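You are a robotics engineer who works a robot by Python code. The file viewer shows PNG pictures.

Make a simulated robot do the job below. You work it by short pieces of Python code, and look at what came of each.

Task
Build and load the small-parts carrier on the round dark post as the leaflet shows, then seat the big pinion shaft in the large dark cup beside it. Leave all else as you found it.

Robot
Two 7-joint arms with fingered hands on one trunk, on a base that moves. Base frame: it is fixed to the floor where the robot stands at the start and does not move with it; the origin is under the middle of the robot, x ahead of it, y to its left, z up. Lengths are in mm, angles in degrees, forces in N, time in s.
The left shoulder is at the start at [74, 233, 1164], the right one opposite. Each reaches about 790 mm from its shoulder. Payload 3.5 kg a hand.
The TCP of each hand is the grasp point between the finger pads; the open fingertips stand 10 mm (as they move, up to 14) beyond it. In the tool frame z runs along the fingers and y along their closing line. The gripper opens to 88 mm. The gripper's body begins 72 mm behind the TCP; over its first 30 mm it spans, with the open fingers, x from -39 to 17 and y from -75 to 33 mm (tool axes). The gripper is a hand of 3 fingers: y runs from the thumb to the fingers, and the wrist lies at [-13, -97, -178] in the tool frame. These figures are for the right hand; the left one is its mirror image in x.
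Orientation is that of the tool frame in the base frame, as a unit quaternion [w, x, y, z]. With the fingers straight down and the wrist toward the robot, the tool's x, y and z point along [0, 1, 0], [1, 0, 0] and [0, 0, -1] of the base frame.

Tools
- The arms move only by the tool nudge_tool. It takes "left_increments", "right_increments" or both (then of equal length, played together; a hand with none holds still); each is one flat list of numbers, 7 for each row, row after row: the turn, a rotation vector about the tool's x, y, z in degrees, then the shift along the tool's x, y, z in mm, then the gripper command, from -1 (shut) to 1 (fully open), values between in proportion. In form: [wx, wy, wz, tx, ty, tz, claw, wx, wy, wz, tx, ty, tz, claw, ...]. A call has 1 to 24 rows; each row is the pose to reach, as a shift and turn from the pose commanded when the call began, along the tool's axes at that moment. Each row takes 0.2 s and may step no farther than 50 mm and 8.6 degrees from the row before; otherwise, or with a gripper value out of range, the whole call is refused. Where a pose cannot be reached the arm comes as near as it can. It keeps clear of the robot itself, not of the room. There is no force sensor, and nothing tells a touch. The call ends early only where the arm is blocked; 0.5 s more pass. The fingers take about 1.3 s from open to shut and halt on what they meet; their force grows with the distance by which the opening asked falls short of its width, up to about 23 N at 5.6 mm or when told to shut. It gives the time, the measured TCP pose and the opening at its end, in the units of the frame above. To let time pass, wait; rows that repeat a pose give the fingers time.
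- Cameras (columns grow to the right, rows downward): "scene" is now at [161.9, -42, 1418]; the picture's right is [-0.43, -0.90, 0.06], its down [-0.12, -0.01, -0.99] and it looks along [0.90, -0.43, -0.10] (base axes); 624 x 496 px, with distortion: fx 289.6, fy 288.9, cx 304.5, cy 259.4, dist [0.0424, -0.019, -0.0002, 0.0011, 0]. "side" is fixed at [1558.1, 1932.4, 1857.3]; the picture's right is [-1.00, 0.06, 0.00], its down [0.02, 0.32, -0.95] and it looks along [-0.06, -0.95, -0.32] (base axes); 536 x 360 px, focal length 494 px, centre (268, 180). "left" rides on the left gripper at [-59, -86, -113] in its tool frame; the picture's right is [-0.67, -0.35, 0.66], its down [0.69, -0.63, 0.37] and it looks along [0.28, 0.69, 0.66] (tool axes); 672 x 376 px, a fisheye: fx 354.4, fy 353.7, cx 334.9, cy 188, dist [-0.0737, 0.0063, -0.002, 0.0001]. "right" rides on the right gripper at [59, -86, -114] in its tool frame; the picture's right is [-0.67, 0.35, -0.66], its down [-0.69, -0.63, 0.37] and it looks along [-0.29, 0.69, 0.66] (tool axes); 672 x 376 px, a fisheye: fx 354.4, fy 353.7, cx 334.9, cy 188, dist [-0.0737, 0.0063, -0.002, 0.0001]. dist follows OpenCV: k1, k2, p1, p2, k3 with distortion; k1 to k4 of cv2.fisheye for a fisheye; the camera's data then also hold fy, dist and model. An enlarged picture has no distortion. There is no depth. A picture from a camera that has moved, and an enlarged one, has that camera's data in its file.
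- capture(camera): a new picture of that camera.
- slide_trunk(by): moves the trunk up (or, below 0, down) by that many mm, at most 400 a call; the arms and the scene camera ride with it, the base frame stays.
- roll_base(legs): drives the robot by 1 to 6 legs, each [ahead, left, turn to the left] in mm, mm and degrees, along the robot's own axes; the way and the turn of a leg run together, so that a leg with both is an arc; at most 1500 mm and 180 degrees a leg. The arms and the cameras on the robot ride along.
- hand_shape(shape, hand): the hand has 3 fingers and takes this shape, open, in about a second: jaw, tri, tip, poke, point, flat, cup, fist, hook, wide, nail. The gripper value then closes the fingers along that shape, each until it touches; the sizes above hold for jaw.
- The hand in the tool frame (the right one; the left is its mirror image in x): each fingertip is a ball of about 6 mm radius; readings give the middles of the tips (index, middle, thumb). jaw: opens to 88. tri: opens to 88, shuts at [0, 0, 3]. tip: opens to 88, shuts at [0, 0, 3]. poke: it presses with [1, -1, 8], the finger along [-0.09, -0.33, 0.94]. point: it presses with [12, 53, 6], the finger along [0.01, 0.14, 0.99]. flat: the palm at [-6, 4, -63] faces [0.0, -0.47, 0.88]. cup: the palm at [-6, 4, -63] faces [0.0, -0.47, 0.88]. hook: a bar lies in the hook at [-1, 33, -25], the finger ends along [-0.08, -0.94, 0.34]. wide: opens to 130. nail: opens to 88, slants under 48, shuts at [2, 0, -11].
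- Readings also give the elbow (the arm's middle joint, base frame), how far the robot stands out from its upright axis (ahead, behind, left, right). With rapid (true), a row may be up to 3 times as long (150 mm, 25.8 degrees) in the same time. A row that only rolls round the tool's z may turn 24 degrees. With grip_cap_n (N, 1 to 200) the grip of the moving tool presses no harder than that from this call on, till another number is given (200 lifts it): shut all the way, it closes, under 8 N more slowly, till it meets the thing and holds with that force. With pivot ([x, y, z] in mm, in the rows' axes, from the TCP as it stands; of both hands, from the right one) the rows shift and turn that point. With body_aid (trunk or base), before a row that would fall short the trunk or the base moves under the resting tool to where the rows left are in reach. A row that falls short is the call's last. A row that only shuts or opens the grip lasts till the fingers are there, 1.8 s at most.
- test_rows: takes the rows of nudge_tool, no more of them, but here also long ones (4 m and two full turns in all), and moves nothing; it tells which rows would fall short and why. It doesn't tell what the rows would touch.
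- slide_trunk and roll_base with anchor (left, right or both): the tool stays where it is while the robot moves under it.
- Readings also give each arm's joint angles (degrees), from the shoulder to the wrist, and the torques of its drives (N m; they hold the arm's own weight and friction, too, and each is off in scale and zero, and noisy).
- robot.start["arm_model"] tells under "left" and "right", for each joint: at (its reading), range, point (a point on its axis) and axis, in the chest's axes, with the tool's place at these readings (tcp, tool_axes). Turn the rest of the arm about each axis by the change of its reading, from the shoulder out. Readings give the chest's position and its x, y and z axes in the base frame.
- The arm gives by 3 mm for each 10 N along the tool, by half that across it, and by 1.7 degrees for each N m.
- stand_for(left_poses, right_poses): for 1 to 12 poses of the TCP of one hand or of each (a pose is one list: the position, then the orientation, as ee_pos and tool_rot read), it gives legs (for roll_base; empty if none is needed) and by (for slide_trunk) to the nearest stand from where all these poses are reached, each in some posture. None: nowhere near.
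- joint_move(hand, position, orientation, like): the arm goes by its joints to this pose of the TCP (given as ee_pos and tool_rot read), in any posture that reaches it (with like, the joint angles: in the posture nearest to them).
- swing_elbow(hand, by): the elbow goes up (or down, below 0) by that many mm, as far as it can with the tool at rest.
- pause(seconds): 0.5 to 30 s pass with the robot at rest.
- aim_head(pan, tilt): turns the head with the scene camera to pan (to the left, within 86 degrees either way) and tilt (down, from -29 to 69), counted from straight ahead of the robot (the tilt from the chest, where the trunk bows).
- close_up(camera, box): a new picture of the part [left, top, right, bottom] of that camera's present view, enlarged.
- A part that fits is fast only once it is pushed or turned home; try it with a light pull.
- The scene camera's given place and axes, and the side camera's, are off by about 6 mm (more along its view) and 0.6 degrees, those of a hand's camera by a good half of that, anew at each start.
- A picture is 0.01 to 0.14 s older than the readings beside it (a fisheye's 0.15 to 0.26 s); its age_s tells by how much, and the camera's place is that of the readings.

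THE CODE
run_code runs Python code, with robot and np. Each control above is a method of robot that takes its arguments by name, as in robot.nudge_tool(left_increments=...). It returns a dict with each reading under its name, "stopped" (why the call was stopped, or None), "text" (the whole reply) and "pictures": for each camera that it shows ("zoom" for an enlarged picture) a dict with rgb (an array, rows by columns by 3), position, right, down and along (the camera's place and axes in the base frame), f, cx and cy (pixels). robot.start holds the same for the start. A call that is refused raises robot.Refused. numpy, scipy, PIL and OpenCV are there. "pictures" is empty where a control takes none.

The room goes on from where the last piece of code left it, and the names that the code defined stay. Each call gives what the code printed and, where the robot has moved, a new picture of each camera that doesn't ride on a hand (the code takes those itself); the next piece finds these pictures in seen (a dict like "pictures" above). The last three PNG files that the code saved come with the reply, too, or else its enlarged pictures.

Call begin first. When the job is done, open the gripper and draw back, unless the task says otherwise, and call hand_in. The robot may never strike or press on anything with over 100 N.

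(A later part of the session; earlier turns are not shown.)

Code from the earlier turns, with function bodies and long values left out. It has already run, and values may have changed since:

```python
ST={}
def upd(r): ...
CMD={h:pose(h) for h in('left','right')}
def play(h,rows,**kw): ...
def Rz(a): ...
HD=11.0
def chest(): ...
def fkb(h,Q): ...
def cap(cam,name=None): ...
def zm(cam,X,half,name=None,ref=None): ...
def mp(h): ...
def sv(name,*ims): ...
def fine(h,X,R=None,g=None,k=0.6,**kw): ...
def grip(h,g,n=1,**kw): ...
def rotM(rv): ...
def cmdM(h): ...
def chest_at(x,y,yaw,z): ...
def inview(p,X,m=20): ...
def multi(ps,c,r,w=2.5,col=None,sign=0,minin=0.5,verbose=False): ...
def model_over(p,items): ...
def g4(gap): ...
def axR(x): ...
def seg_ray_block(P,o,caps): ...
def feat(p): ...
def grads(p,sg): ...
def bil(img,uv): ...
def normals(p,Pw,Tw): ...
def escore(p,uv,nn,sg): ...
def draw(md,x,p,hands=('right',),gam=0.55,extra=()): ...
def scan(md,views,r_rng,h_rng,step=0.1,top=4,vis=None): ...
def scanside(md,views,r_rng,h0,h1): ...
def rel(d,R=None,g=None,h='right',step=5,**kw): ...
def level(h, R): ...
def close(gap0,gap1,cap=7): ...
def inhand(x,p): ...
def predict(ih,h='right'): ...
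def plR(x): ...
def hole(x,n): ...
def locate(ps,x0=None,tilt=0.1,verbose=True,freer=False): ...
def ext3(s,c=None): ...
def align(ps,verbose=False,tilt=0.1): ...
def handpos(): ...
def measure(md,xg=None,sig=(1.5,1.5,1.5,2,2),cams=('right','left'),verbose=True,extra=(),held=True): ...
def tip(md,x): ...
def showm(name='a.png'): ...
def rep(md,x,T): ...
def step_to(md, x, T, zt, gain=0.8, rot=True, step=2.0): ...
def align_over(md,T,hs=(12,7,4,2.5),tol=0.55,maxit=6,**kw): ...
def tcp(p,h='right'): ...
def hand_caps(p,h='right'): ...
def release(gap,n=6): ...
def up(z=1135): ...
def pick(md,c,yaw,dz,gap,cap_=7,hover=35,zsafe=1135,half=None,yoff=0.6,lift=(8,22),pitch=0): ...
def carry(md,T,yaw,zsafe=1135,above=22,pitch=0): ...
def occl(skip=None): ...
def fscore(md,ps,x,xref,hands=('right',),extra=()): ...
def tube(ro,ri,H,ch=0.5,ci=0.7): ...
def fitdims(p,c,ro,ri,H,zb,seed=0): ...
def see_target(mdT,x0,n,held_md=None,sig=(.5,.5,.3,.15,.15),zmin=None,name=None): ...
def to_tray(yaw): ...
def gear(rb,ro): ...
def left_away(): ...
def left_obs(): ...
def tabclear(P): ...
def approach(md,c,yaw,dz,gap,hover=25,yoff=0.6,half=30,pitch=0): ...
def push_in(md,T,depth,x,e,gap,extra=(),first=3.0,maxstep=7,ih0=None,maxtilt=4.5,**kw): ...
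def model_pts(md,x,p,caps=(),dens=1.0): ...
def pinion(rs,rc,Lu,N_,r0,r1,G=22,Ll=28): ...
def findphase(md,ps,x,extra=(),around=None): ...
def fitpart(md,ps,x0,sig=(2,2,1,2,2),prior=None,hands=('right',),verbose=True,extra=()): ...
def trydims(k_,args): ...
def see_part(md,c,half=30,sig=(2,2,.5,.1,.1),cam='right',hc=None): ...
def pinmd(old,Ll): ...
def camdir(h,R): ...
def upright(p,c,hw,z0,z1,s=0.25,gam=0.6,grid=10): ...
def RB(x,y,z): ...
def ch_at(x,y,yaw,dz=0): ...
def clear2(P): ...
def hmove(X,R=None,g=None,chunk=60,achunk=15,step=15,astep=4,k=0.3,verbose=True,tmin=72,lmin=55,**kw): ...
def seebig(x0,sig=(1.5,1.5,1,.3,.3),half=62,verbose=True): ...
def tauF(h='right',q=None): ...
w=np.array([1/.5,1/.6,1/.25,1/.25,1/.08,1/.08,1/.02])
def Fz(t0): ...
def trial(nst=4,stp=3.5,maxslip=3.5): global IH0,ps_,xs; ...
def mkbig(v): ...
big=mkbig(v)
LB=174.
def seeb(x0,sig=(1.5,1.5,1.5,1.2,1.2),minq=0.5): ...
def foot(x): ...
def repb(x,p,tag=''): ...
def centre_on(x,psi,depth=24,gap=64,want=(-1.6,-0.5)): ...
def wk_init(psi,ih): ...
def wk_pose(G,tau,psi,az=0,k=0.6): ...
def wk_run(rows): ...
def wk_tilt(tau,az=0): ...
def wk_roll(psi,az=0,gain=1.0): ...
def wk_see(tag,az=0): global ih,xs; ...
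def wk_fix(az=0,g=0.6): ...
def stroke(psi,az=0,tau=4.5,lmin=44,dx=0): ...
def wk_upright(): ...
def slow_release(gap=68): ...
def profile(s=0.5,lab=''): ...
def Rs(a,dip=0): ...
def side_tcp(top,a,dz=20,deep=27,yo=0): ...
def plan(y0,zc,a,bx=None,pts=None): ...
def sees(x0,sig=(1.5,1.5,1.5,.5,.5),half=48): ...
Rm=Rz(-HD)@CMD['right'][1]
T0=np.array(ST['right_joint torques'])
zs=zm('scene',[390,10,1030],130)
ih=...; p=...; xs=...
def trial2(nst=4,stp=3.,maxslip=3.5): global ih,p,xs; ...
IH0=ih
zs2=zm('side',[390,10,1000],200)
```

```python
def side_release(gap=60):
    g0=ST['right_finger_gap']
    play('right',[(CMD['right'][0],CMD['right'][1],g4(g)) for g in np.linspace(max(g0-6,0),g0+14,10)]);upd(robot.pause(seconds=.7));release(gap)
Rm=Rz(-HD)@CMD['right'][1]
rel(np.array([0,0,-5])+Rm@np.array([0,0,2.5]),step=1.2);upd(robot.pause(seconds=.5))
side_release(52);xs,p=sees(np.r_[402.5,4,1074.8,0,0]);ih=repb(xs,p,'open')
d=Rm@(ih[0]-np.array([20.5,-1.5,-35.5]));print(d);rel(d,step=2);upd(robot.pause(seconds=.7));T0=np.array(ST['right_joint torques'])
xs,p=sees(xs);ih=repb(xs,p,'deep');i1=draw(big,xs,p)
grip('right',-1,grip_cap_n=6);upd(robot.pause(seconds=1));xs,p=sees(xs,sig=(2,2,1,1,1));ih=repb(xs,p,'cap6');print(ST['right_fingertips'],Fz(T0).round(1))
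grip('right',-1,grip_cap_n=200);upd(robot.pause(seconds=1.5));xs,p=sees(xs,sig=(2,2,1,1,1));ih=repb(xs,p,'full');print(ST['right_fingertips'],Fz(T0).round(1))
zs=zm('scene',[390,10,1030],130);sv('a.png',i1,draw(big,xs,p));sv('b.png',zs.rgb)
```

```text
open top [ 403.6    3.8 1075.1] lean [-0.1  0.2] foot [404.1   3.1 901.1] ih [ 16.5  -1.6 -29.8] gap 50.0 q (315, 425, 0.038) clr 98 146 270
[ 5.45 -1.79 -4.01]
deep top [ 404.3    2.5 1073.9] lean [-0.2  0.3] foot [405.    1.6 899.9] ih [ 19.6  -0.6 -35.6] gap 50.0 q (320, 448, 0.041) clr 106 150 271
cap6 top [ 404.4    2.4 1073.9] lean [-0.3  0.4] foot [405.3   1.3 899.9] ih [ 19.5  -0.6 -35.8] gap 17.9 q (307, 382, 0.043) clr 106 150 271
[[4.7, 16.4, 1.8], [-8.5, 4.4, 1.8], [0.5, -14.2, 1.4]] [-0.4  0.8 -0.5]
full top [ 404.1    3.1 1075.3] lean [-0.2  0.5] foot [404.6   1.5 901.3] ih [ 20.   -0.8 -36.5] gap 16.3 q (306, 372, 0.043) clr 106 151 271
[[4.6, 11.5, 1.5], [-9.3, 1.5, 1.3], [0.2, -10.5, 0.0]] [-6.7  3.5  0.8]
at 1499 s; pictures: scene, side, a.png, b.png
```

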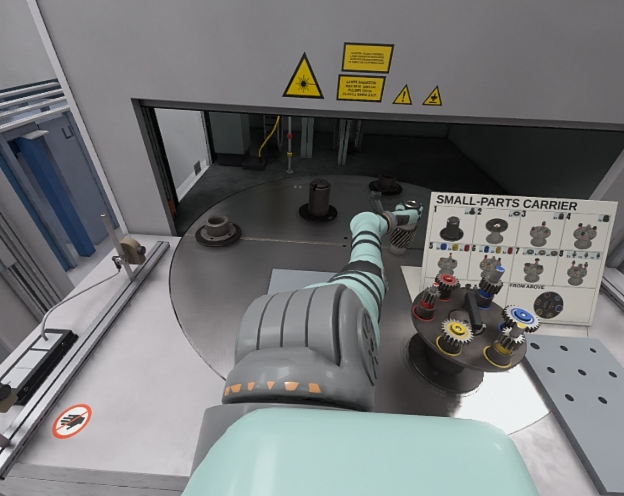

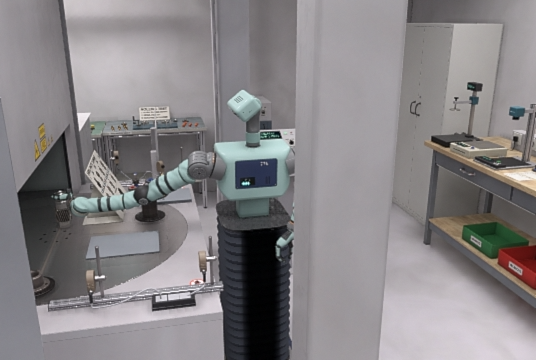

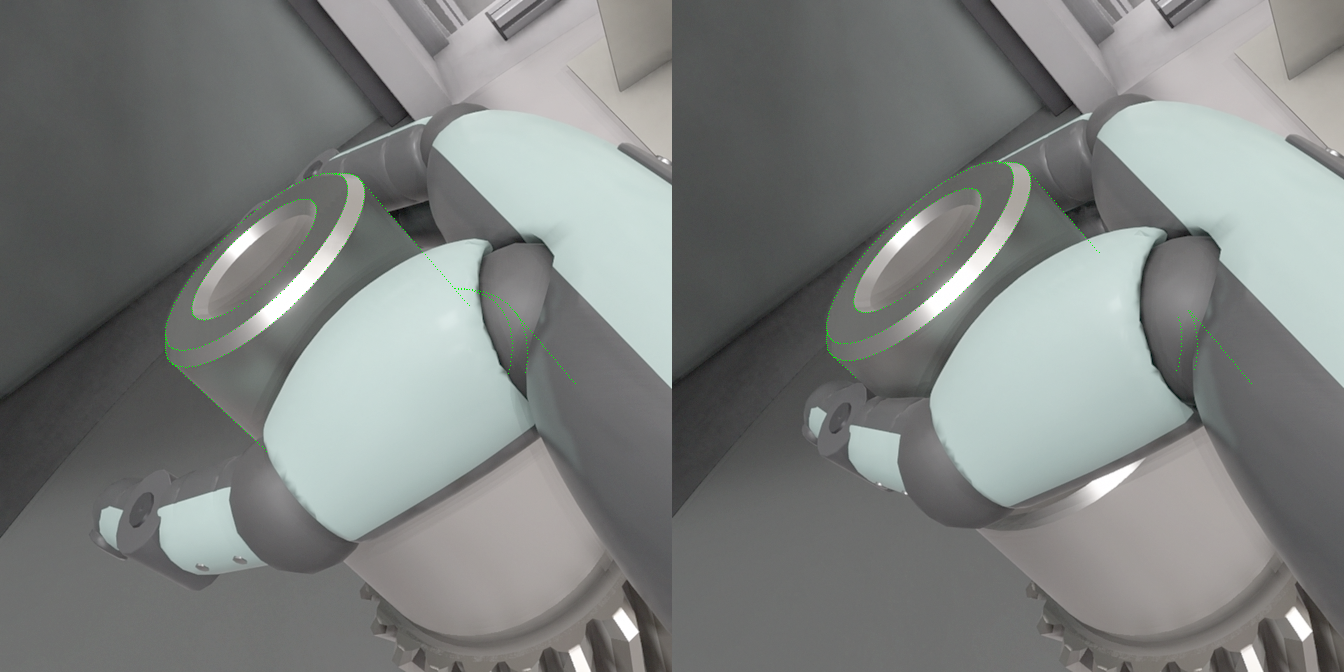

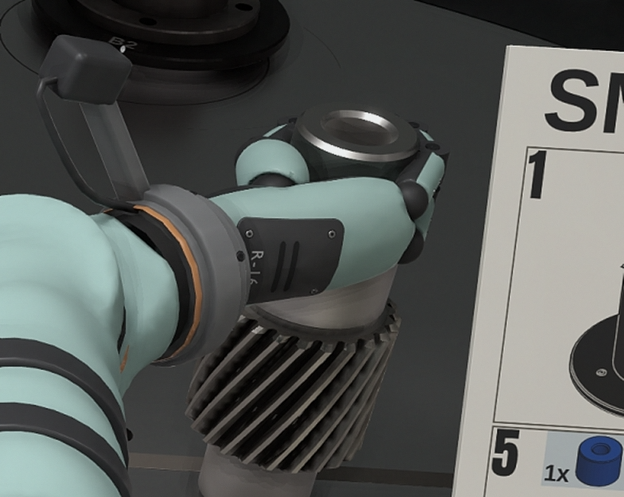

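```python
IH0=ih;trial2(nst=5,stp=2.5,maxslip=5)
zs2=zm('side',[390,10,1000],200);sv('a.png',draw(big,xs,p),zs2.rgb)
```

```text
0 top [ 403.9    3.1 1074.7] lean [-0.3  0.4] foot [404.8   2.1 900.7] ih [ 19.2  -0.9 -36.6] gap 16.5 q (298, 374, 0.044) clr 104 150 270
    sag [ 1.2 -1.  -1.6] [[4.6, 11.5, 1.5], [-9.3, 1.5, 1.3], [0.2, -10.5, 0.0]] F [-0.2 -1.2  4.7]
1 top [ 402.8    1.9 1073.5] lean [-0.3  0.2] foot [403.8   1.3 899.6] ih [ 18.9  -1.  -36.6] gap 16.5 q (297, 374, 0.042) clr 104 150 270
    sag [ 0.4 -1.6 -3.7] [[4.6, 11.5, 1.5], [-9.3, 1.5, 1.3], [-0.6, -10.9, 0.3]] F [ 4.4 -4.2  7.2]
2 top [ 403.7    2.5 1073.7] lean [-0.1  0.5] foot [404.    0.9 899.7] ih [ 17.8  -1.1 -36.8] gap 17.1 q (299, 380, 0.043) clr 103 150 269
    sag [ 2.8 -0.6 -5.1] [[5.2, 10.6, 0.8], [-7.7, 2.6, 1.5], [-1.5, -9.9, 0.3]] F [14.5 -5.7 16. ]
3 top [ 403.     1.7 1074.2] lean [-0.2  0.2] foot [403.6   1.2 900.2] ih [ 16.2  -1.2 -37.3] gap 16.8 q (288, 382, 0.043) clr 101 148 267
    sag [ 1.4 -1.5 -5.4] [[5.2, 10.6, 0.8], [-8.2, 2.0, -0.3], [-3.6, -10.1, -0.9]] F [15.2 -6.6 20. ]
4 top [ 403.3    1.  1074.7] lean [-0.1  1.3] foot [403.5  -3.1 900.7] ih [ 14.9  -1.5 -37.7] gap 16.9 q (294, 383, 0.046) clr 100 147 266
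    sag [ 2.5 -3.9 -5.4] [[4.8, 10.3, -0.2], [-8.2, 2.0, -0.3], [-5.1, -10.6, -1.3]] F [15.9 -6.9 22.5]
at 1507 s; pictures: scene, side, a.png
```

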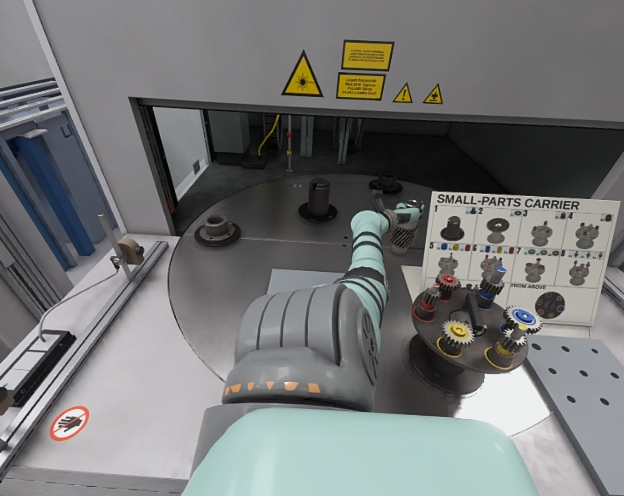

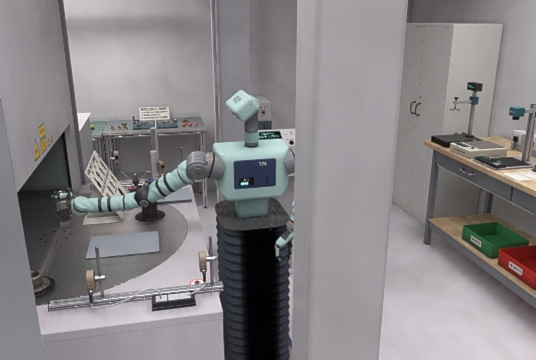

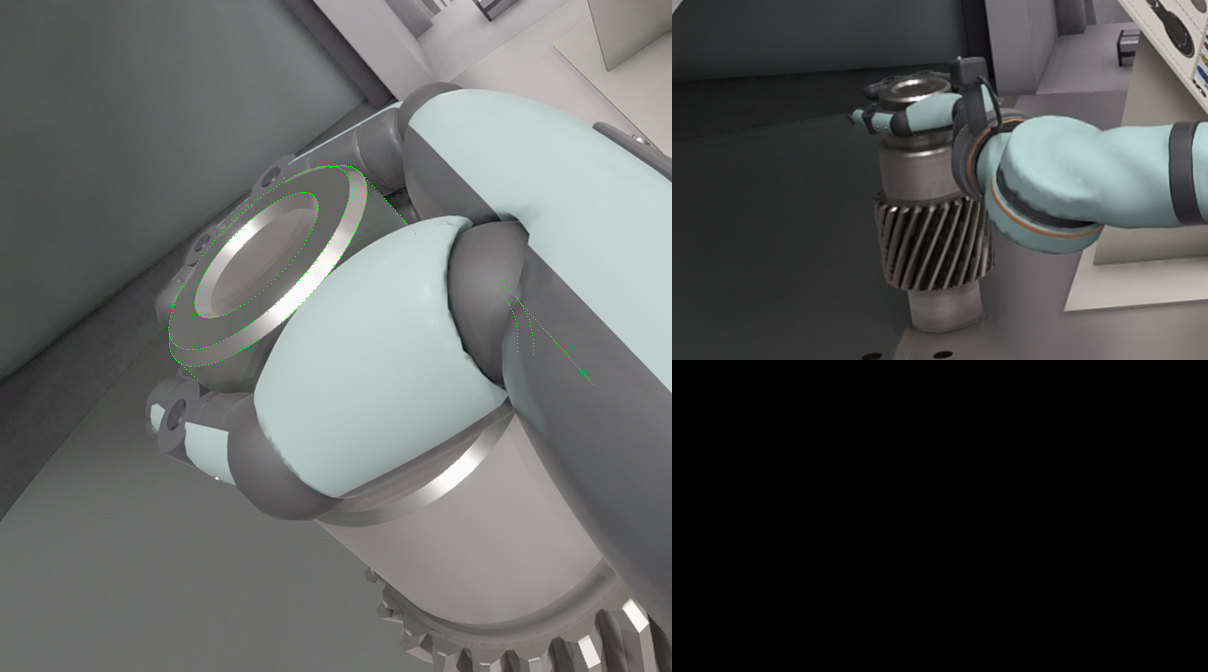

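```python
def Fat(t0,off):
    q=ST['right_joint angles'];a,b,P,A=fkb('right',np.array([q],float));cp,cR=chest()
    pt=a[0]+b[0]@np.array(off,float);Jv=np.cross(A[0],pt[None]-P[0])/1000.@cR.T@Rz(HD);d=np.array(ST['right_joint torques'])-t0
    return np.linalg.lstsq(Jv*w[:,None],d*w,rcond=None)[0].round(1),(d/Jv[:,2]).round(0),Jv[:,2].round(2)
print(Fat(T0,[0,-1,-36]))
trial2(nst=1,stp=2.0,maxslip=9);print(Fat(T0,[0,-1,-36]))
zs2=zm('side',[400,5,960],110);sv('a.png',draw(big,xs,p),zs2.rgb)
```

```text
(array([ 3.2, -0.8, 29.7]), array([29., 28., 50., 33., 30., 40., 18.]), array([-0.28,  0.6 ,  0.01,  0.37, -0.12, -0.02,  0.01]))
0 top [ 401.3    4.6 1075.6] lean [-0.3  2.5] foot [402.1  -3.1 901.7] ih [ 12.8  -1.9 -38.8] gap 16.3 q (261, 391, 0.049) clr 99 146 265
    sag [ 0.8 -0.8 -5.7] [[4.8, 10.3, -0.2], [-8.2, 2.0, -0.3], [-5.1, -10.6, -1.3]] F [16.8 -6.8 22.2]
(array([ 4.4, -1. , 29.3]), array([28., 28., 46., 33., 29., 42., 15.]), array([-0.28,  0.6 ,  0.02,  0.37, -0.12, -0.03,  0.01]))
at 1508 s; pictures: scene, side, a.png
```

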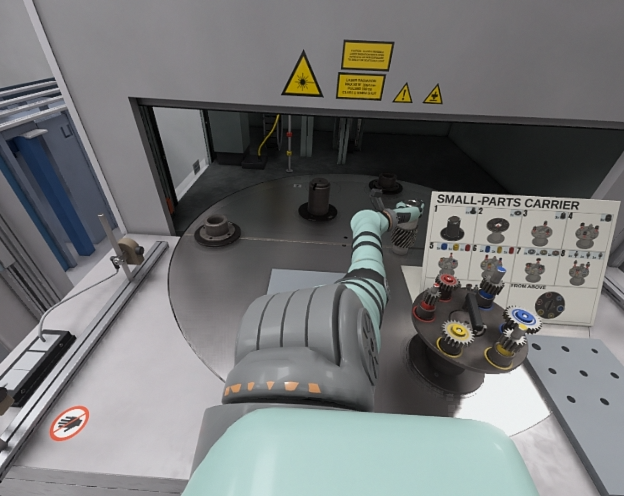

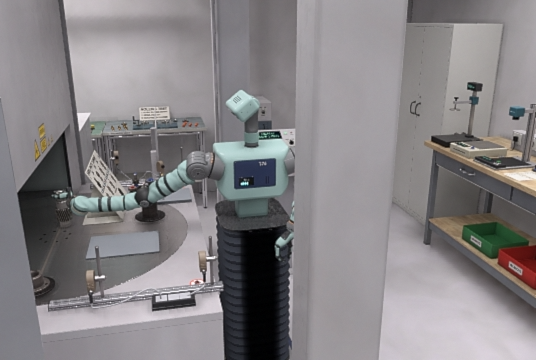

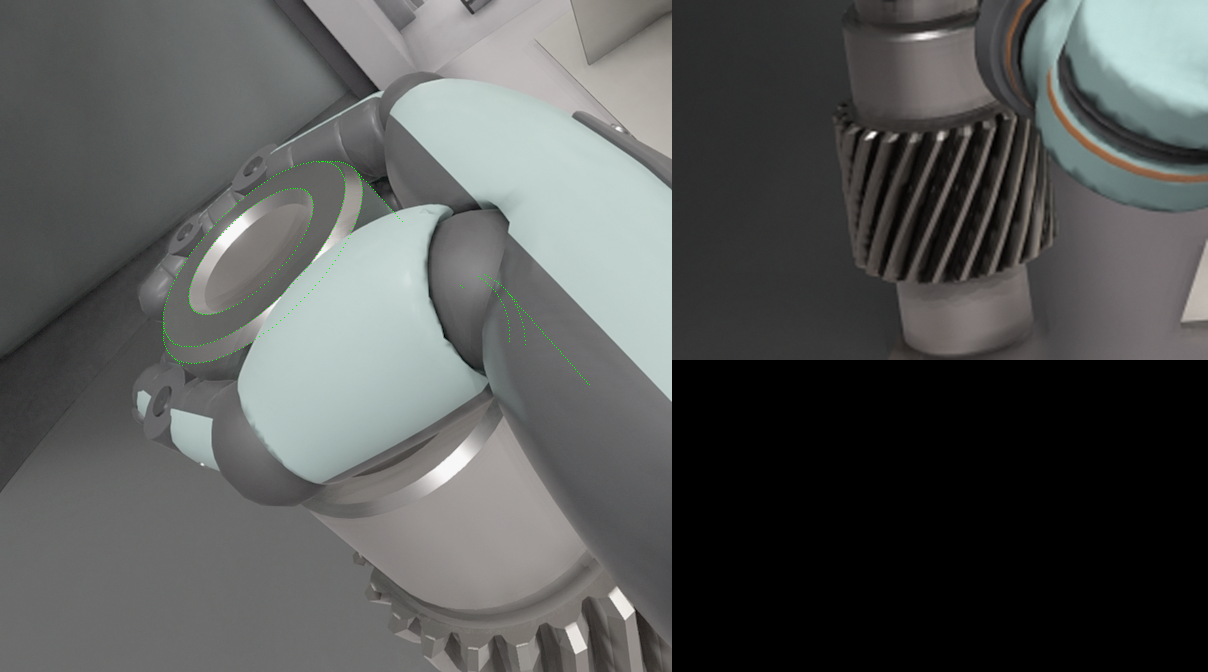

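```python
rel([0,-2,-6.5],step=1.2);upd(robot.pause(seconds=.7));print(Fat(T0,[0,-1,-36])[0])
t,R_=mp('right');xs,p=sees(np.r_[t+R_@(ih[0]+[2,0,0]),xs[3:]*.6],sig=(1.5,1.5,2,1.5,1.5));ih=repb(xs,p,'down')
side_release(56);xs,p=sees(np.r_[403,-1,1074.8,0,0],sig=(2.5,2.5,1,.4,.4));ih=repb(xs,p,'open')
zs2=zm('side',[390,10,1000],200);sv('a.png',draw(big,xs,p),zs2.rgb)
```

```text
[1.4 2.3 8.2]
down top [ 400.9    1.7 1076.2] lean [-0.3  1.9] foot [401.9  -4.  902.3] ih [ 14.1  -1.8 -38.9] gap 16.3 q (274, 384, 0.044) clr 103 145 266
open top [ 402.3   -1.7 1074.6] lean [-0.   0.1] foot [402.3  -2.1 900.6] ih [ 12.2   2.7 -36.3] gap 55.3 q (302, 443, 0.04) clr 103 143 264
at 1516 s; pictures: scene, side, a.png
```

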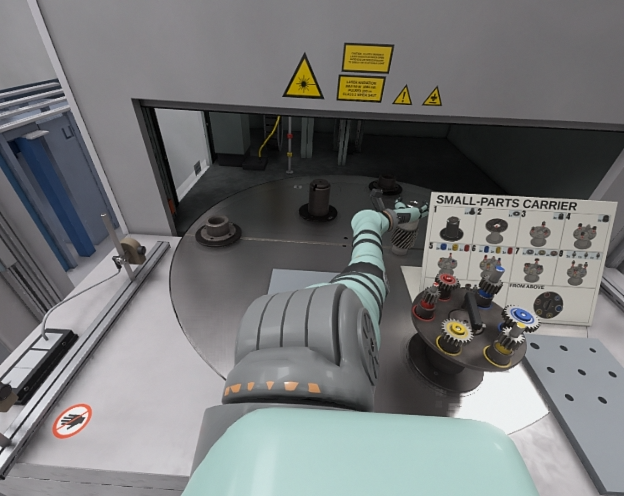

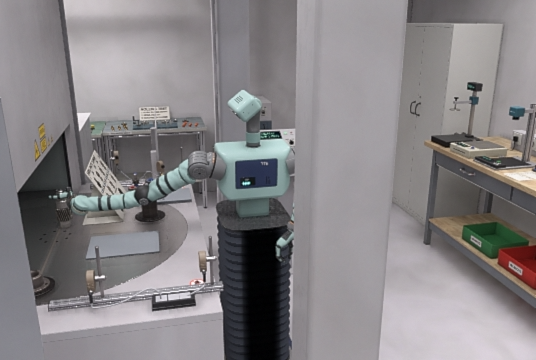

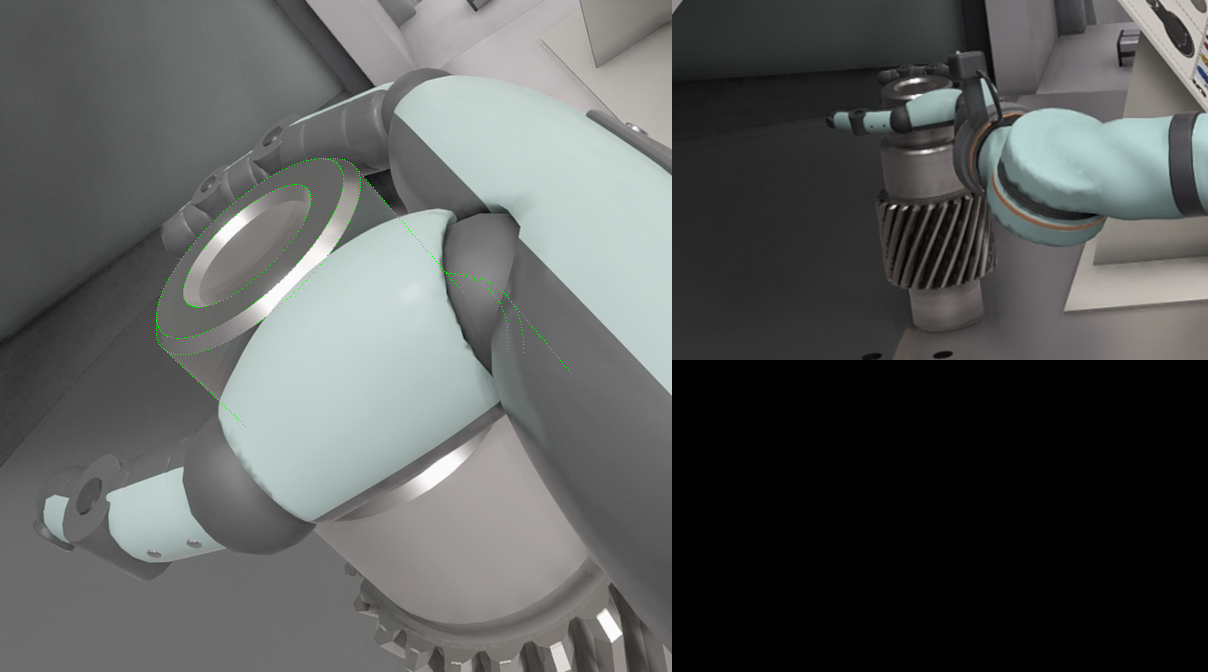

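```python
bigS=dict(big);bigS['circ']=big['circ']+[(20.6,-171)];bigS['side']=big['side']+[(35.3,-132,-78)]
def sideobs(x0,sig=(2,.3,2,.2,1.5)):
    q=zm('side',np.array(x0[:3])+[0,0,-85],200);x=fitpart(bigS,[q],x0,sig=sig,verbose=False);sideobs.p=q;sideobs.q=fitpart.q[0];return x
XS0=sideobs(np.r_[402.3,-2,1074.6,0,0],sig=(5,.3,5,.1,.3));print(XS0,sideobs.q);i0=draw(bigS,XS0,sideobs.p)
S0=np.array([402.3,-2,1074.6])
grip('right',1.0);Rm=Rz(-HD)@CMD['right'][1]
hmove(side_tcp(S0,-19,20,24,-1.5),Rs(-19),step=4,tmin=80)
hmove(side_tcp(S0,-19,52,24,-1.5),Rs(-19),step=4,tmin=80);fine('right',side_tcp(S0,-19,52,30,-1.5),step=2);upd(robot.pause(seconds=.7));T0=np.array(ST['right_joint torques'])
XS=sideobs(XS0);print(XS-XS0,sideobs.q)
zs=zm('scene',[390,10,1010],130);sv('a.png',i0,draw(bigS,XS,sideobs.p));sv('b.png',zs.rgb,cap('right').rgb)
```

```text
[ 399.03   -1.81 1066.35    0.43   -0.18] (575, 978, 0.434)
[ 424.  -13. 1054.] elb [   5.  192. 1076.] [-21.  46.  89.  42.  98.  56. -14.] carrier 90 leaflet 145 lintel 276 chest z 1243 gap 87.8
[ 424.  -11. 1022.] elb [  15.  195. 1087.] [-21.  48.  85.  31.  93.  56.  -2.] carrier 96 leaflet 173 lintel 306 chest z 1243 gap 87.8
[-0.43  0.22  0.09 -0.14  0.14] (633, 953, 0.463)
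at 1526 s; pictures: scene, side, a.png, b.png
```

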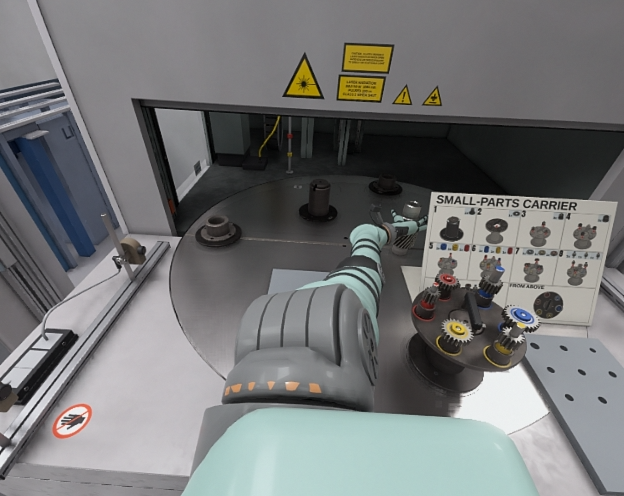

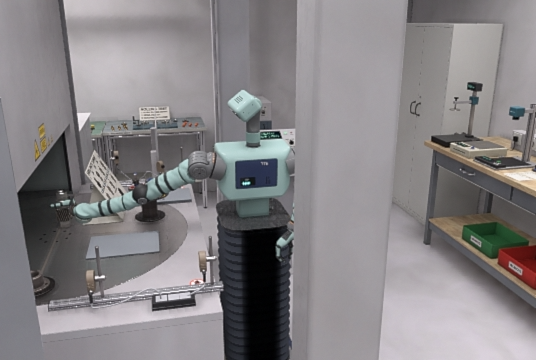

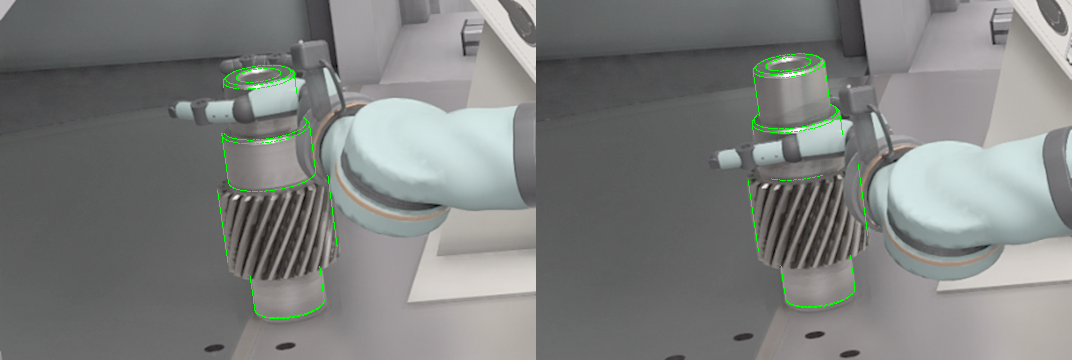

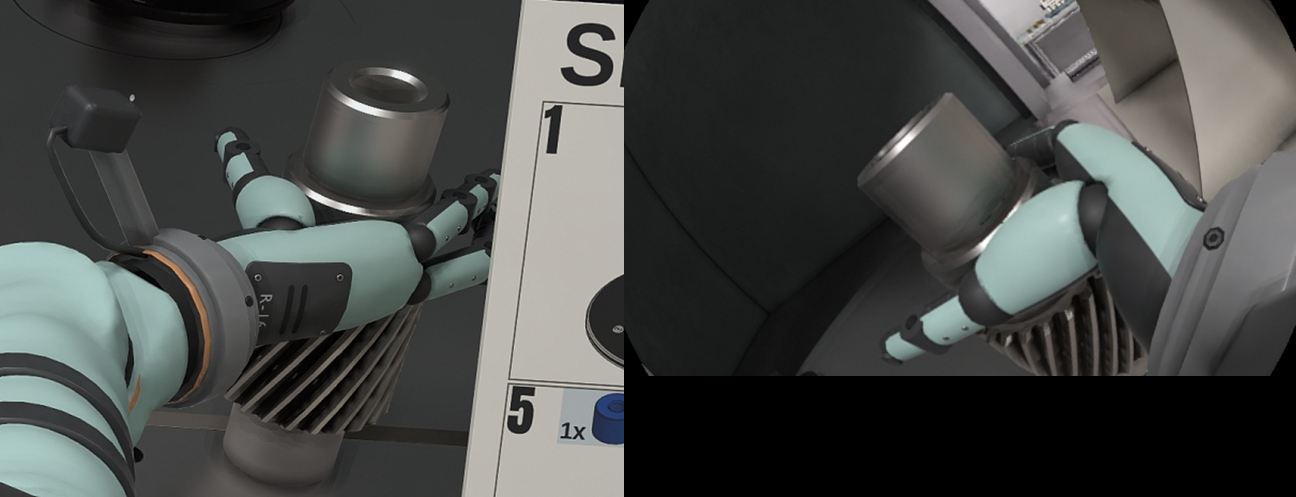

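```python
def sees(x0,sig=(1.5,1.5,1.5,.5,.5),half=52):
    x0=np.r_[x0,0,0][:5];p=zm('right',x0[:3]+[0,0,-20],half);x=fitpart(big,[p],x0,sig=sig,verbose=False);seeb.q=fitpart.q[0];return x,p
xs,p=sees(S0);ih=repb(xs,p,'open')
play('right',[(CMD['right'][0],CMD['right'][1],g4(g)) for g in (78,68,60)],grip_cap_n=6)
grip('right',-1,grip_cap_n=6);upd(robot.pause(seconds=1));xs,p=sees(xs,sig=(2,2,1,1,1));ih=repb(xs,p,'cap6');print(ST['right_fingertips'])
grip('right',-1,grip_cap_n=200);upd(robot.pause(seconds=1.5));xs,p=sees(xs,sig=(2,2,1,1,1));ih=repb(xs,p,'full');print(ST['right_fingertips'],Fat(T0,ih[0]*[0,1,1])[0])
def trial3(nst=6,stp=2.5,maxslip=6):
    global xs,p,ih,XS
    for i in range(nst):
        rel([0,0,stp],step=1.2);upd(robot.pause(seconds=.7))
        t,R_=mp('right');xg=np.r_[t+R_@ih[0],xs[3:]];xg[2]-=stp*.4
        xs,p=sees(xg,sig=(1.2,1.2,1.8,1.2,1.2));ih=repb(xs,p,str(i));XS=sideobs(XS)
        print('    sag',(t-cmdM('right')).round(1),ST['right_fingertips'],'F',Fat(T0,ih[0]*[0,1,1])[0],'side',(XS-XS0).round(1))
        if IH0[0][0]-ih[0][0]>maxslip or np.hypot(*(xs[3:]-X00[3:]))>5 or XS[2]-XSL[2]>2.5: break
IH0=ih;X00=xs.copy();XSL=XS.copy()
if np.hypot(*xs[3:])<3: trial3()
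sv('a.png',draw(big,xs,p),draw(bigS,XS,sideobs.p))
```

```text
open top [ 401.8   -2.2 1073. ] lean [-0.2  0.2] foot [402.3  -2.9 899. ] ih [ 51.4  -2.1 -31.2] gap 87.8 q (497, 640, 0.047) clr 107 174 304
cap6 top [ 401.6   -2.4 1072.3] lean [-0.   0.1] foot [401.7  -2.8 898.3] ih [ 51.3  -3.9 -30.9] gap 78.4 q (481, 627, 0.047) clr 105 172 304
[[4.7, 42.2, 5.3], [-9.3, 44.9, 2.7], [0.3, -40.2, 4.7]]
full top [ 402.9   -1.6 1073.6] lean [0.1 0.4] foot [402.7  -2.7 899.6] ih [ 51.3  -4.5 -30.3] gap 72.8 q (471, 626, 0.047) clr 106 171 303
[[4.7, 37.4, 4.9], [-8.8, 33.7, 3.9], [0.5, -34.9, 4.6]] [10.7 -1.  -4.2]
0 top [ 401.8   -1.9 1074. ] lean [0.3 0.5] foot [401.   -3.5 900. ] ih [ 50.8  -4.5 -30.1] gap 72.6 q (463, 627, 0.047) clr 105 172 303
    sag [ 0.9 -2.8 -1.9] [[3.9, 37.1, 4.0], [-8.8, 33.7, 3.9], [-1.1, -35.0, 3.0]] F [6.8 0.5 3.3] side [ 0.1  0.4  0.3 -0.2  0.2]
1 top [ 404.2   -3.  1074.3] lean [0.5 0.5] foot [402.8  -4.5 900.3] ih [ 50.2  -4.5 -29.7] gap 72.6 q (460, 626, 0.049) clr 104 172 302
    sag [ 1.  -1.8 -3.5] [[3.9, 37.1, 4.0], [-8.8, 33.7, 3.9], [-2.1, -35.1, 3.7]] F [ 5.2 -1.9 12.5] side [ 1.2  0.5  0.4 -0.2  0.5]
2 top [ 403.7   -1.8 1073.3] lean [0.5 0.5] foot [402.1  -3.3 899.3] ih [ 49.4  -4.5 -29.3] gap 72.6 q (465, 626, 0.048) clr 99 172 303
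    sag [ 0.6 -1.6 -5.4] [[3.0, 38.3, 4.7], [-8.8, 33.7, 3.9], [-2.1, -35.1, 3.7]] F [ 3.8 -1.6 19.5] side [ 1.2  0.7  0.5 -0.3  0.5]
3 top [ 404.    -0.9 1074.1] lean [1.2 0.7] foot [400.4  -3.  900.2] ih [ 48.   -4.9 -28.5] gap 73.2 q (442, 628, 0.046) clr 101 172 301
    sag [ 1.5 -0.6 -6.1] [[1.9, 38.2, 4.4], [-8.8, 33.7, 3.9], [-4.6, -36.4, 4.2]] F [ 6.8 -4.6 22.3] side [ 3.5  0.9  0.5 -0.3  1.4]
4 top [ 406.    -1.  1074.5] lean [2.6 1.2] foot [398.2  -4.7 900.7] ih [ 46.4  -5.4 -27.3] gap 73.3 q (433, 624, 0.049) clr 98 169 299
    sag [ 2.7 -1.8 -6.3] [[1.9, 38.2, 4.4], [-8.8, 33.7, 3.9], [-6.9, -35.0, 4.1]] F [ 5.4 -3.3 27.3] side [5.2 1.1 0.7 0.1 2.6]
5 top [ 409.3   -2.2 1075.4] lean [5.2 1.1] foot [393.6  -5.4 902.1] ih [ 44.1  -5.6 -24.8] gap 73.3 q (426, 624, 0.045) clr 97 167 296
    sag [ 2.7 -2.4 -5.4] [[1.9, 38.2, 4.4], [-8.8, 33.7, 3.9], [-7.9, -35.7, 3.5]] F [ 7.7 -3.2 26.3] side [7.2 1.2 1.4 0.3 5.3]
at 1539 s; pictures: scene, side, a.png
```

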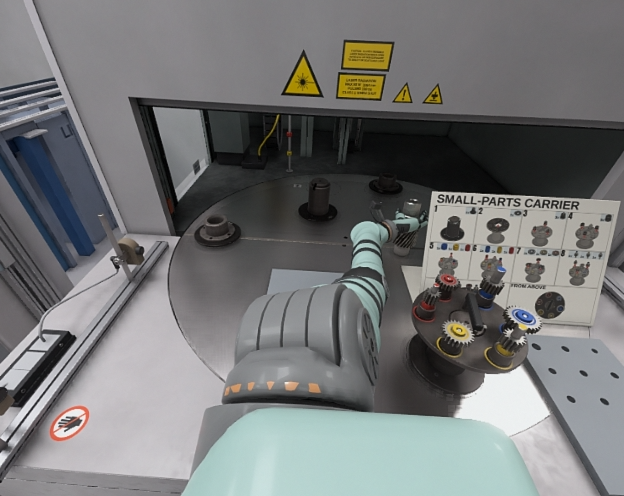

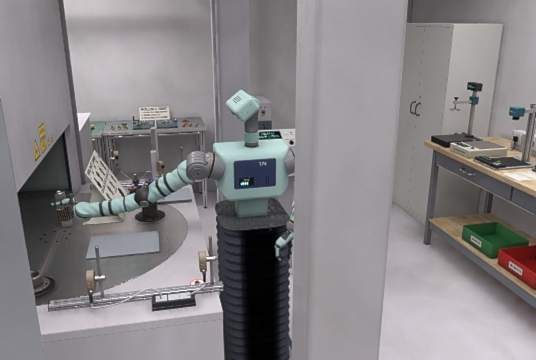

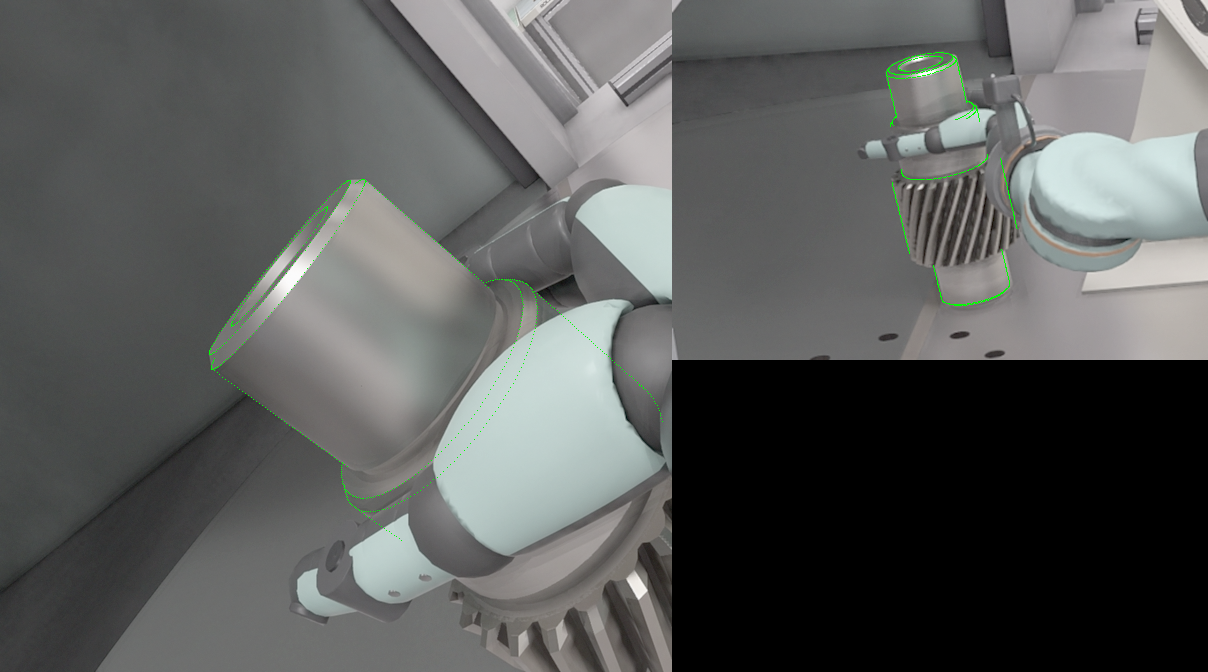

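```python
def put_down(dz,gap=88,g_slow=14):
    global xs,p,ih,XS
    lean=axR(xs)[:2,2];hh=LB-ih[0][0]
    rel([0,0,-dz*.6],step=1.2);rel([-lean[0]*hh*.8,-lean[1]*hh*.8,-dz*.4],step=1.2);upd(robot.pause(seconds=.7))
    t,R_=mp('right');xs,p=sees(np.r_[foot(xs)[:2]+lean*LB*.25,1074.3,xs[3:]*.25],sig=(2,2,1.5,1.5,1.5));ih=repb(xs,p,'down');print('F',Fat(T0,ih[0]*[0,1,1])[0])
    if np.hypot(*xs[3:])>3: raise RuntimeError('leaning')
    g0=ST['right_finger_gap'];play('right',[(CMD['right'][0],CMD['right'][1],g4(g)) for g in np.linspace(max(g0-6,0),min(88,g0+g_slow),10)]);upd(robot.pause(seconds=.7));release(gap)
    xs,p=sees(np.r_[foot(xs)[:2],1074.3,0,0],sig=(2.5,2.5,1,.4,.4));ih=repb(xs,p,'open');XS=sideobs(np.r_[XS0[0]+xs[0]-402.3,xs[1],XS0[2:]]);print('side',(XS-XS0).round(1))
put_down(8)
sv('a.png',draw(big,xs,p),draw(bigS,XS,sideobs.p))
```

```text
down top [ 395.1   -3.1 1074.7] lean [0.8 0.5] foot [392.8  -4.7 900.7] ih [ 46.8  -4.9 -28.2] gap 72.0 q (431, 623, 0.044) clr 90 166 302
F [16.7 -9.1  3.6]
open top [ 393.2   -4.7 1073.4] lean [-0.1  0.3] foot [393.4  -5.6 899.4] ih [ 44.7  -2.4 -30.9] gap 84.6 q (422, 626, 0.046) clr 90 165 301
side [-8.5 -2.7  0.1 -0.  -0.1]
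at 1564 s; pictures: scene, side, a.png
```

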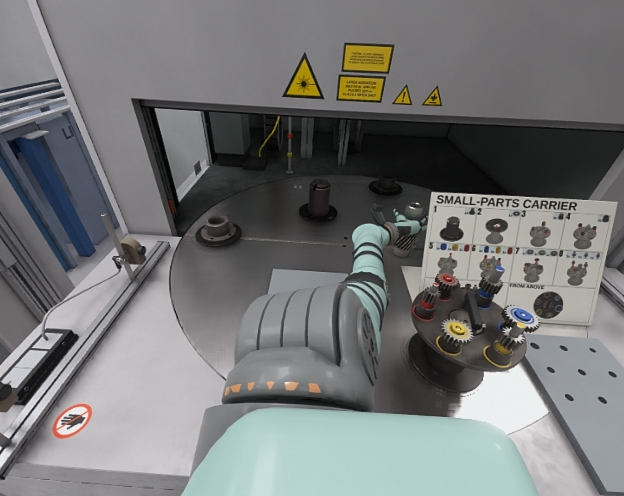

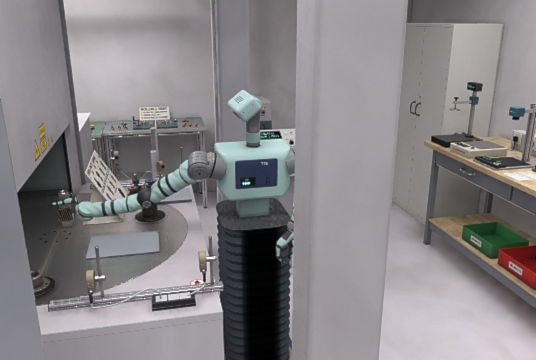

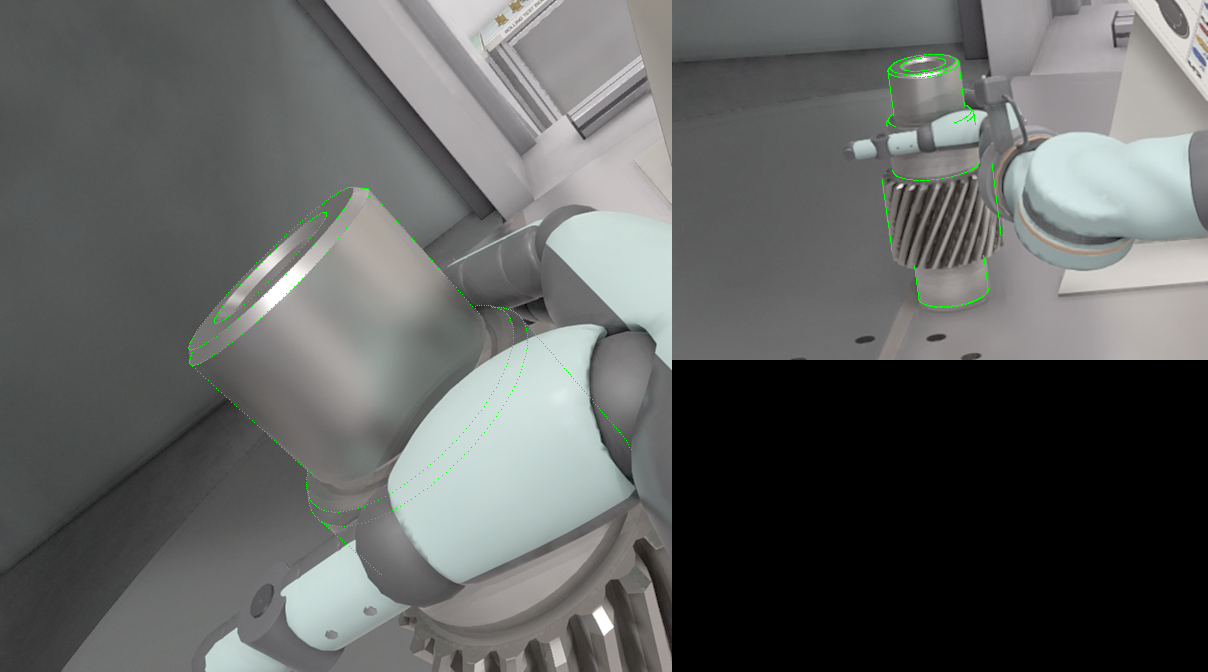

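```python
def side_grasp(S,a,top,deep,yo=-1.5,gaps=(78,68,62)):
    global xs,p,ih,T0,XS
    hmove(side_tcp(S,a,top,deep,yo),Rs(a),step=4,astep=2,tmin=75);fine('right',side_tcp(S,a,top,deep,yo),step=2);upd(robot.pause(seconds=.7))
    xs,p=sees(S);ih=repb(xs,p,'open');d=(Rz(-HD)@Rs(a))@(ih[0]-np.array([top,yo,-deep]))
    if np.linalg.norm(d)>1.5: rel(d*.8,step=2);upd(robot.pause(seconds=.7));xs,p=sees(xs);ih=repb(xs,p,'open')
    T0=np.array(ST['right_joint torques'])
    play('right',[(CMD['right'][0],CMD['right'][1],g4(g)) for g in gaps],grip_cap_n=6)
    grip('right',-1,grip_cap_n=6);upd(robot.pause(seconds=1));xs,p=sees(xs,sig=(2,2,1,1,1));ih=repb(xs,p,'cap6');print(ST['right_fingertips'])
    grip('right',-1,grip_cap_n=200);upd(robot.pause(seconds=1.5));xs,p=sees(xs,sig=(2,2,1,1,1));ih=repb(xs,p,'full');print(ST['right_fingertips'],Fat(T0,ih[0]*[0,1,1])[0])
    XS=sideobs(XS)
S0=np.r_[foot(xs)[:2],1074.0];grip('right',1.0)
side_grasp(S0,-27,54,1.0)
IH0=ih;X00=xs.copy();XSL=XS.copy();XS0=XS.copy()
if np.hypot(*xs[3:])<3: trial3(nst=7,maxslip=8)
sv('a.png',draw(big,xs,p),draw(bigS,XS,sideobs.p))
```

```text
[ 392.   -7. 1019.] elb [  -2.  203. 1060.] [-18.  43.  88.  42.  90.  67. -13.] carrier 100 leaflet 181 lintel 314 chest z 1244 gap 84.6
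open top [ 393.5   -4.2 1073.7] lean [-0.1  0.2] foot [393.6  -4.9 899.7] ih [53.5 -1.5 -2. ] gap 84.6 q (497, 657, 0.047) clr 101 181 313
cap6 top [ 393.5   -4.2 1073.7] lean [-0.1  0.2] foot [393.7  -4.9 899.7] ih [53.5 -1.7 -2. ] gap 52.1 q (484, 619, 0.048) clr 101 181 313
[[5.2, 32.4, 3.2], [-8.5, 33.6, 3.9], [0.2, -32.1, 3.2]]
full top [ 392.4   -4.4 1074.3] lean [-0.1  0.1] foot [392.6  -4.7 900.3] ih [53.4 -1.4 -2. ] gap 45.5 q (485, 614, 0.049) clr 101 181 314
[[4.5, 30.7, 3.1], [-9.1, 32.6, 2.9], [-0.2, -31.8, 3.0]] [-1.8  0.7  0.3]
0 top [ 392.8   -5.2 1074.6] lean [-0.2  0.2] foot [393.3  -5.7 900.6] ih [52.7 -1.7 -2.1] gap 44.8 q (489, 630, 0.049) clr 102 181 311
    sag [-0.3  0.6 -1.7] [[4.5, 30.7, 3.1], [-9.3, 32.2, 3.3], [-0.2, -31.8, 3.0]] F [-3.3 -1.4  4.8] side [-0.   0.4  0.1 -0.   0. ]
1 top [ 392.    -4.8 1074.4] lean [-0.1  0.1] foot [392.3  -5.1 900.4] ih [51.6 -1.9 -2.4] gap 45.0 q (497, 612, 0.047) clr 102 179 310
    sag [ 1.   0.1 -2.3] [[4.5, 30.7, 3.1], [-9.3, 32.2, 3.3], [-1.7, -31.1, 2.9]] F [ 2.1 -3.1  9.3] side [-0.   0.7  0.3 -0.1  0. ]
2 top [ 393.6   -4.4 1074.5] lean [0.1 0. ] foot [393.4  -4.5 900.5] ih [50.5 -1.9 -2.4] gap 45.0 q (495, 617, 0.045) clr 102 178 308
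    sag [ 0.9  0.7 -3.2] [[2.6, 31.2, 2.6], [-9.3, 32.2, 3.3], [-2.3, -31.1, 1.9]] F [ 3.5 -3.  13.9] side [ 0.4  0.9  0.5 -0.   0.1]
3 top [ 393.    -4.8 1073.1] lean [ 0.1 -0.1] foot [392.6  -4.6 899.1] ih [50.1 -1.8 -2.4] gap 44.9 q (491, 606, 0.046) clr 99 177 308
    sag [ 2.6 -0.2 -5.4] [[2.6, 31.2, 2.6], [-9.3, 32.2, 3.3], [-2.3, -31.1, 1.9]] F [ 0.6 -2.9 17.3] side [0.2 1.2 0.9 0.2 0.1]
4 top [ 393.1   -4.6 1074.9] lean [-0.1  0.2] foot [393.5  -5.1 900.9] ih [45.9 -2.1 -2.8] gap 44.9 q (487, 606, 0.045) clr 101 174 304
    sag [ 2.4  0.3 -4.2] [[2.6, 31.2, 2.6], [-10.8, 31.2, 3.2], [-6.5, -31.1, 1.3]] F [ 1.8 -3.3 18.8] side [0.4 1.4 0.9 0.2 0.1]
5 top [ 394.    -5.1 1074.2] lean [0.  0.2] foot [394.   -5.8 900.2] ih [43.4 -2.2 -3.2] gap 44.6 q (529, 617, 0.045) clr 101 172 302
    sag [ 2.  -1.3 -4.3] [[2.6, 31.2, 2.6], [-11.1, 32.1, 3.9], [-9.4, -32.1, 1.9]] F [ 3.1 -1.8 21.7] side [ 0.2  1.6  0.8 -0.   0.2]
at 1584 s; pictures: scene, side, a.png
```

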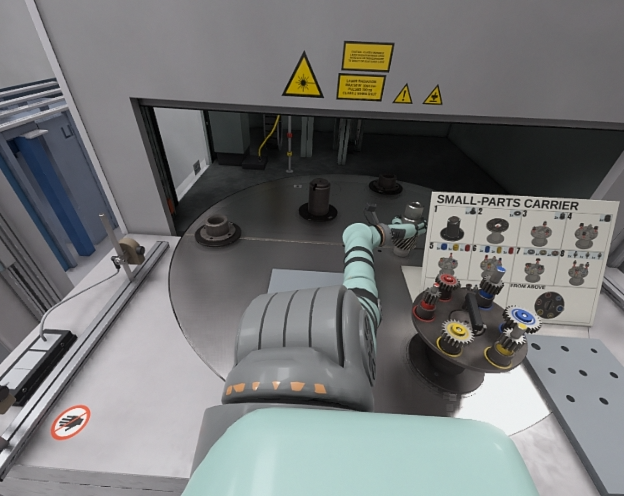

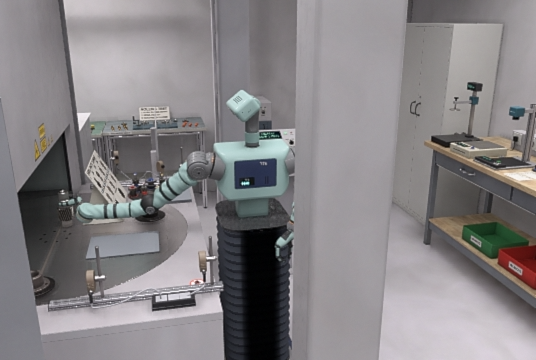

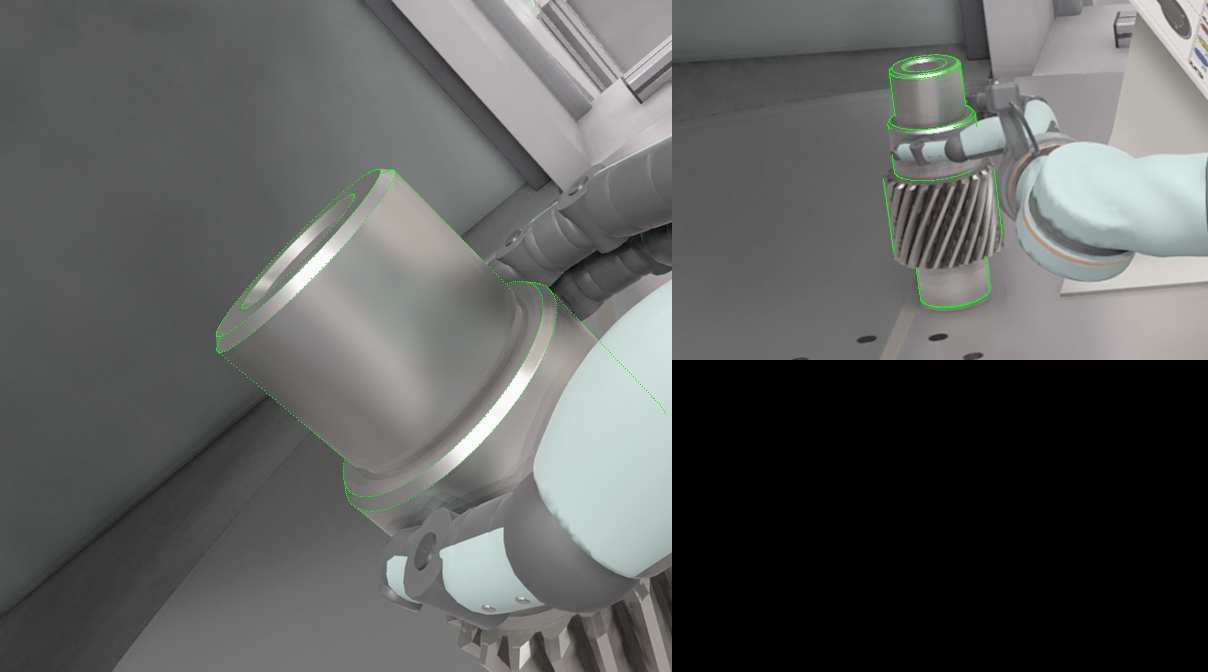

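```python
rel([0,0,-10],step=1.2);upd(robot.pause(seconds=.7));print(Fat(T0,ih[0]*[0,1,1])[0],ST['right_finger_gap'],ST['right_fingertips'])
for cp in(35,60,200):
    grip('right',-1,grip_cap_n=cp);upd(robot.pause(seconds=1.5));print(cp,ST['right_finger_gap'],ST['right_fingertips'])
t,R_=mp('right');xs,p=sees(np.r_[S0,0,0],sig=(2,2,1.5,1,1));ih=repb(xs,p,'low')
```

```text
[-4.7  0.  -1.6] 44.3 [[4.1, 31.6, 3.4], [-9.1, 30.4, 4.3], [-6.4, -31.3, 2.1]]
35 44.3 [[4.1, 31.6, 3.4], [-9.1, 30.4, 4.3], [-6.4, -31.3, 2.1]]
60 43.9 [[4.2, 30.8, 3.5], [-9.1, 30.4, 4.3], [-6.4, -31.3, 2.1]]
200 43.9 [[4.2, 30.8, 3.5], [-9.1, 30.4, 4.3], [-6.4, -31.3, 2.1]]
low top [ 393.8   -3.5 1073.9] lean [-0.1  0.2] foot [394.1  -4.1 899.9] ih [46.9 -2.4 -2.6] gap 43.9 q (492, 620, 0.045) clr 101 174 305
at 1592 s; pictures: scene, side, 3886_zoom.png
```

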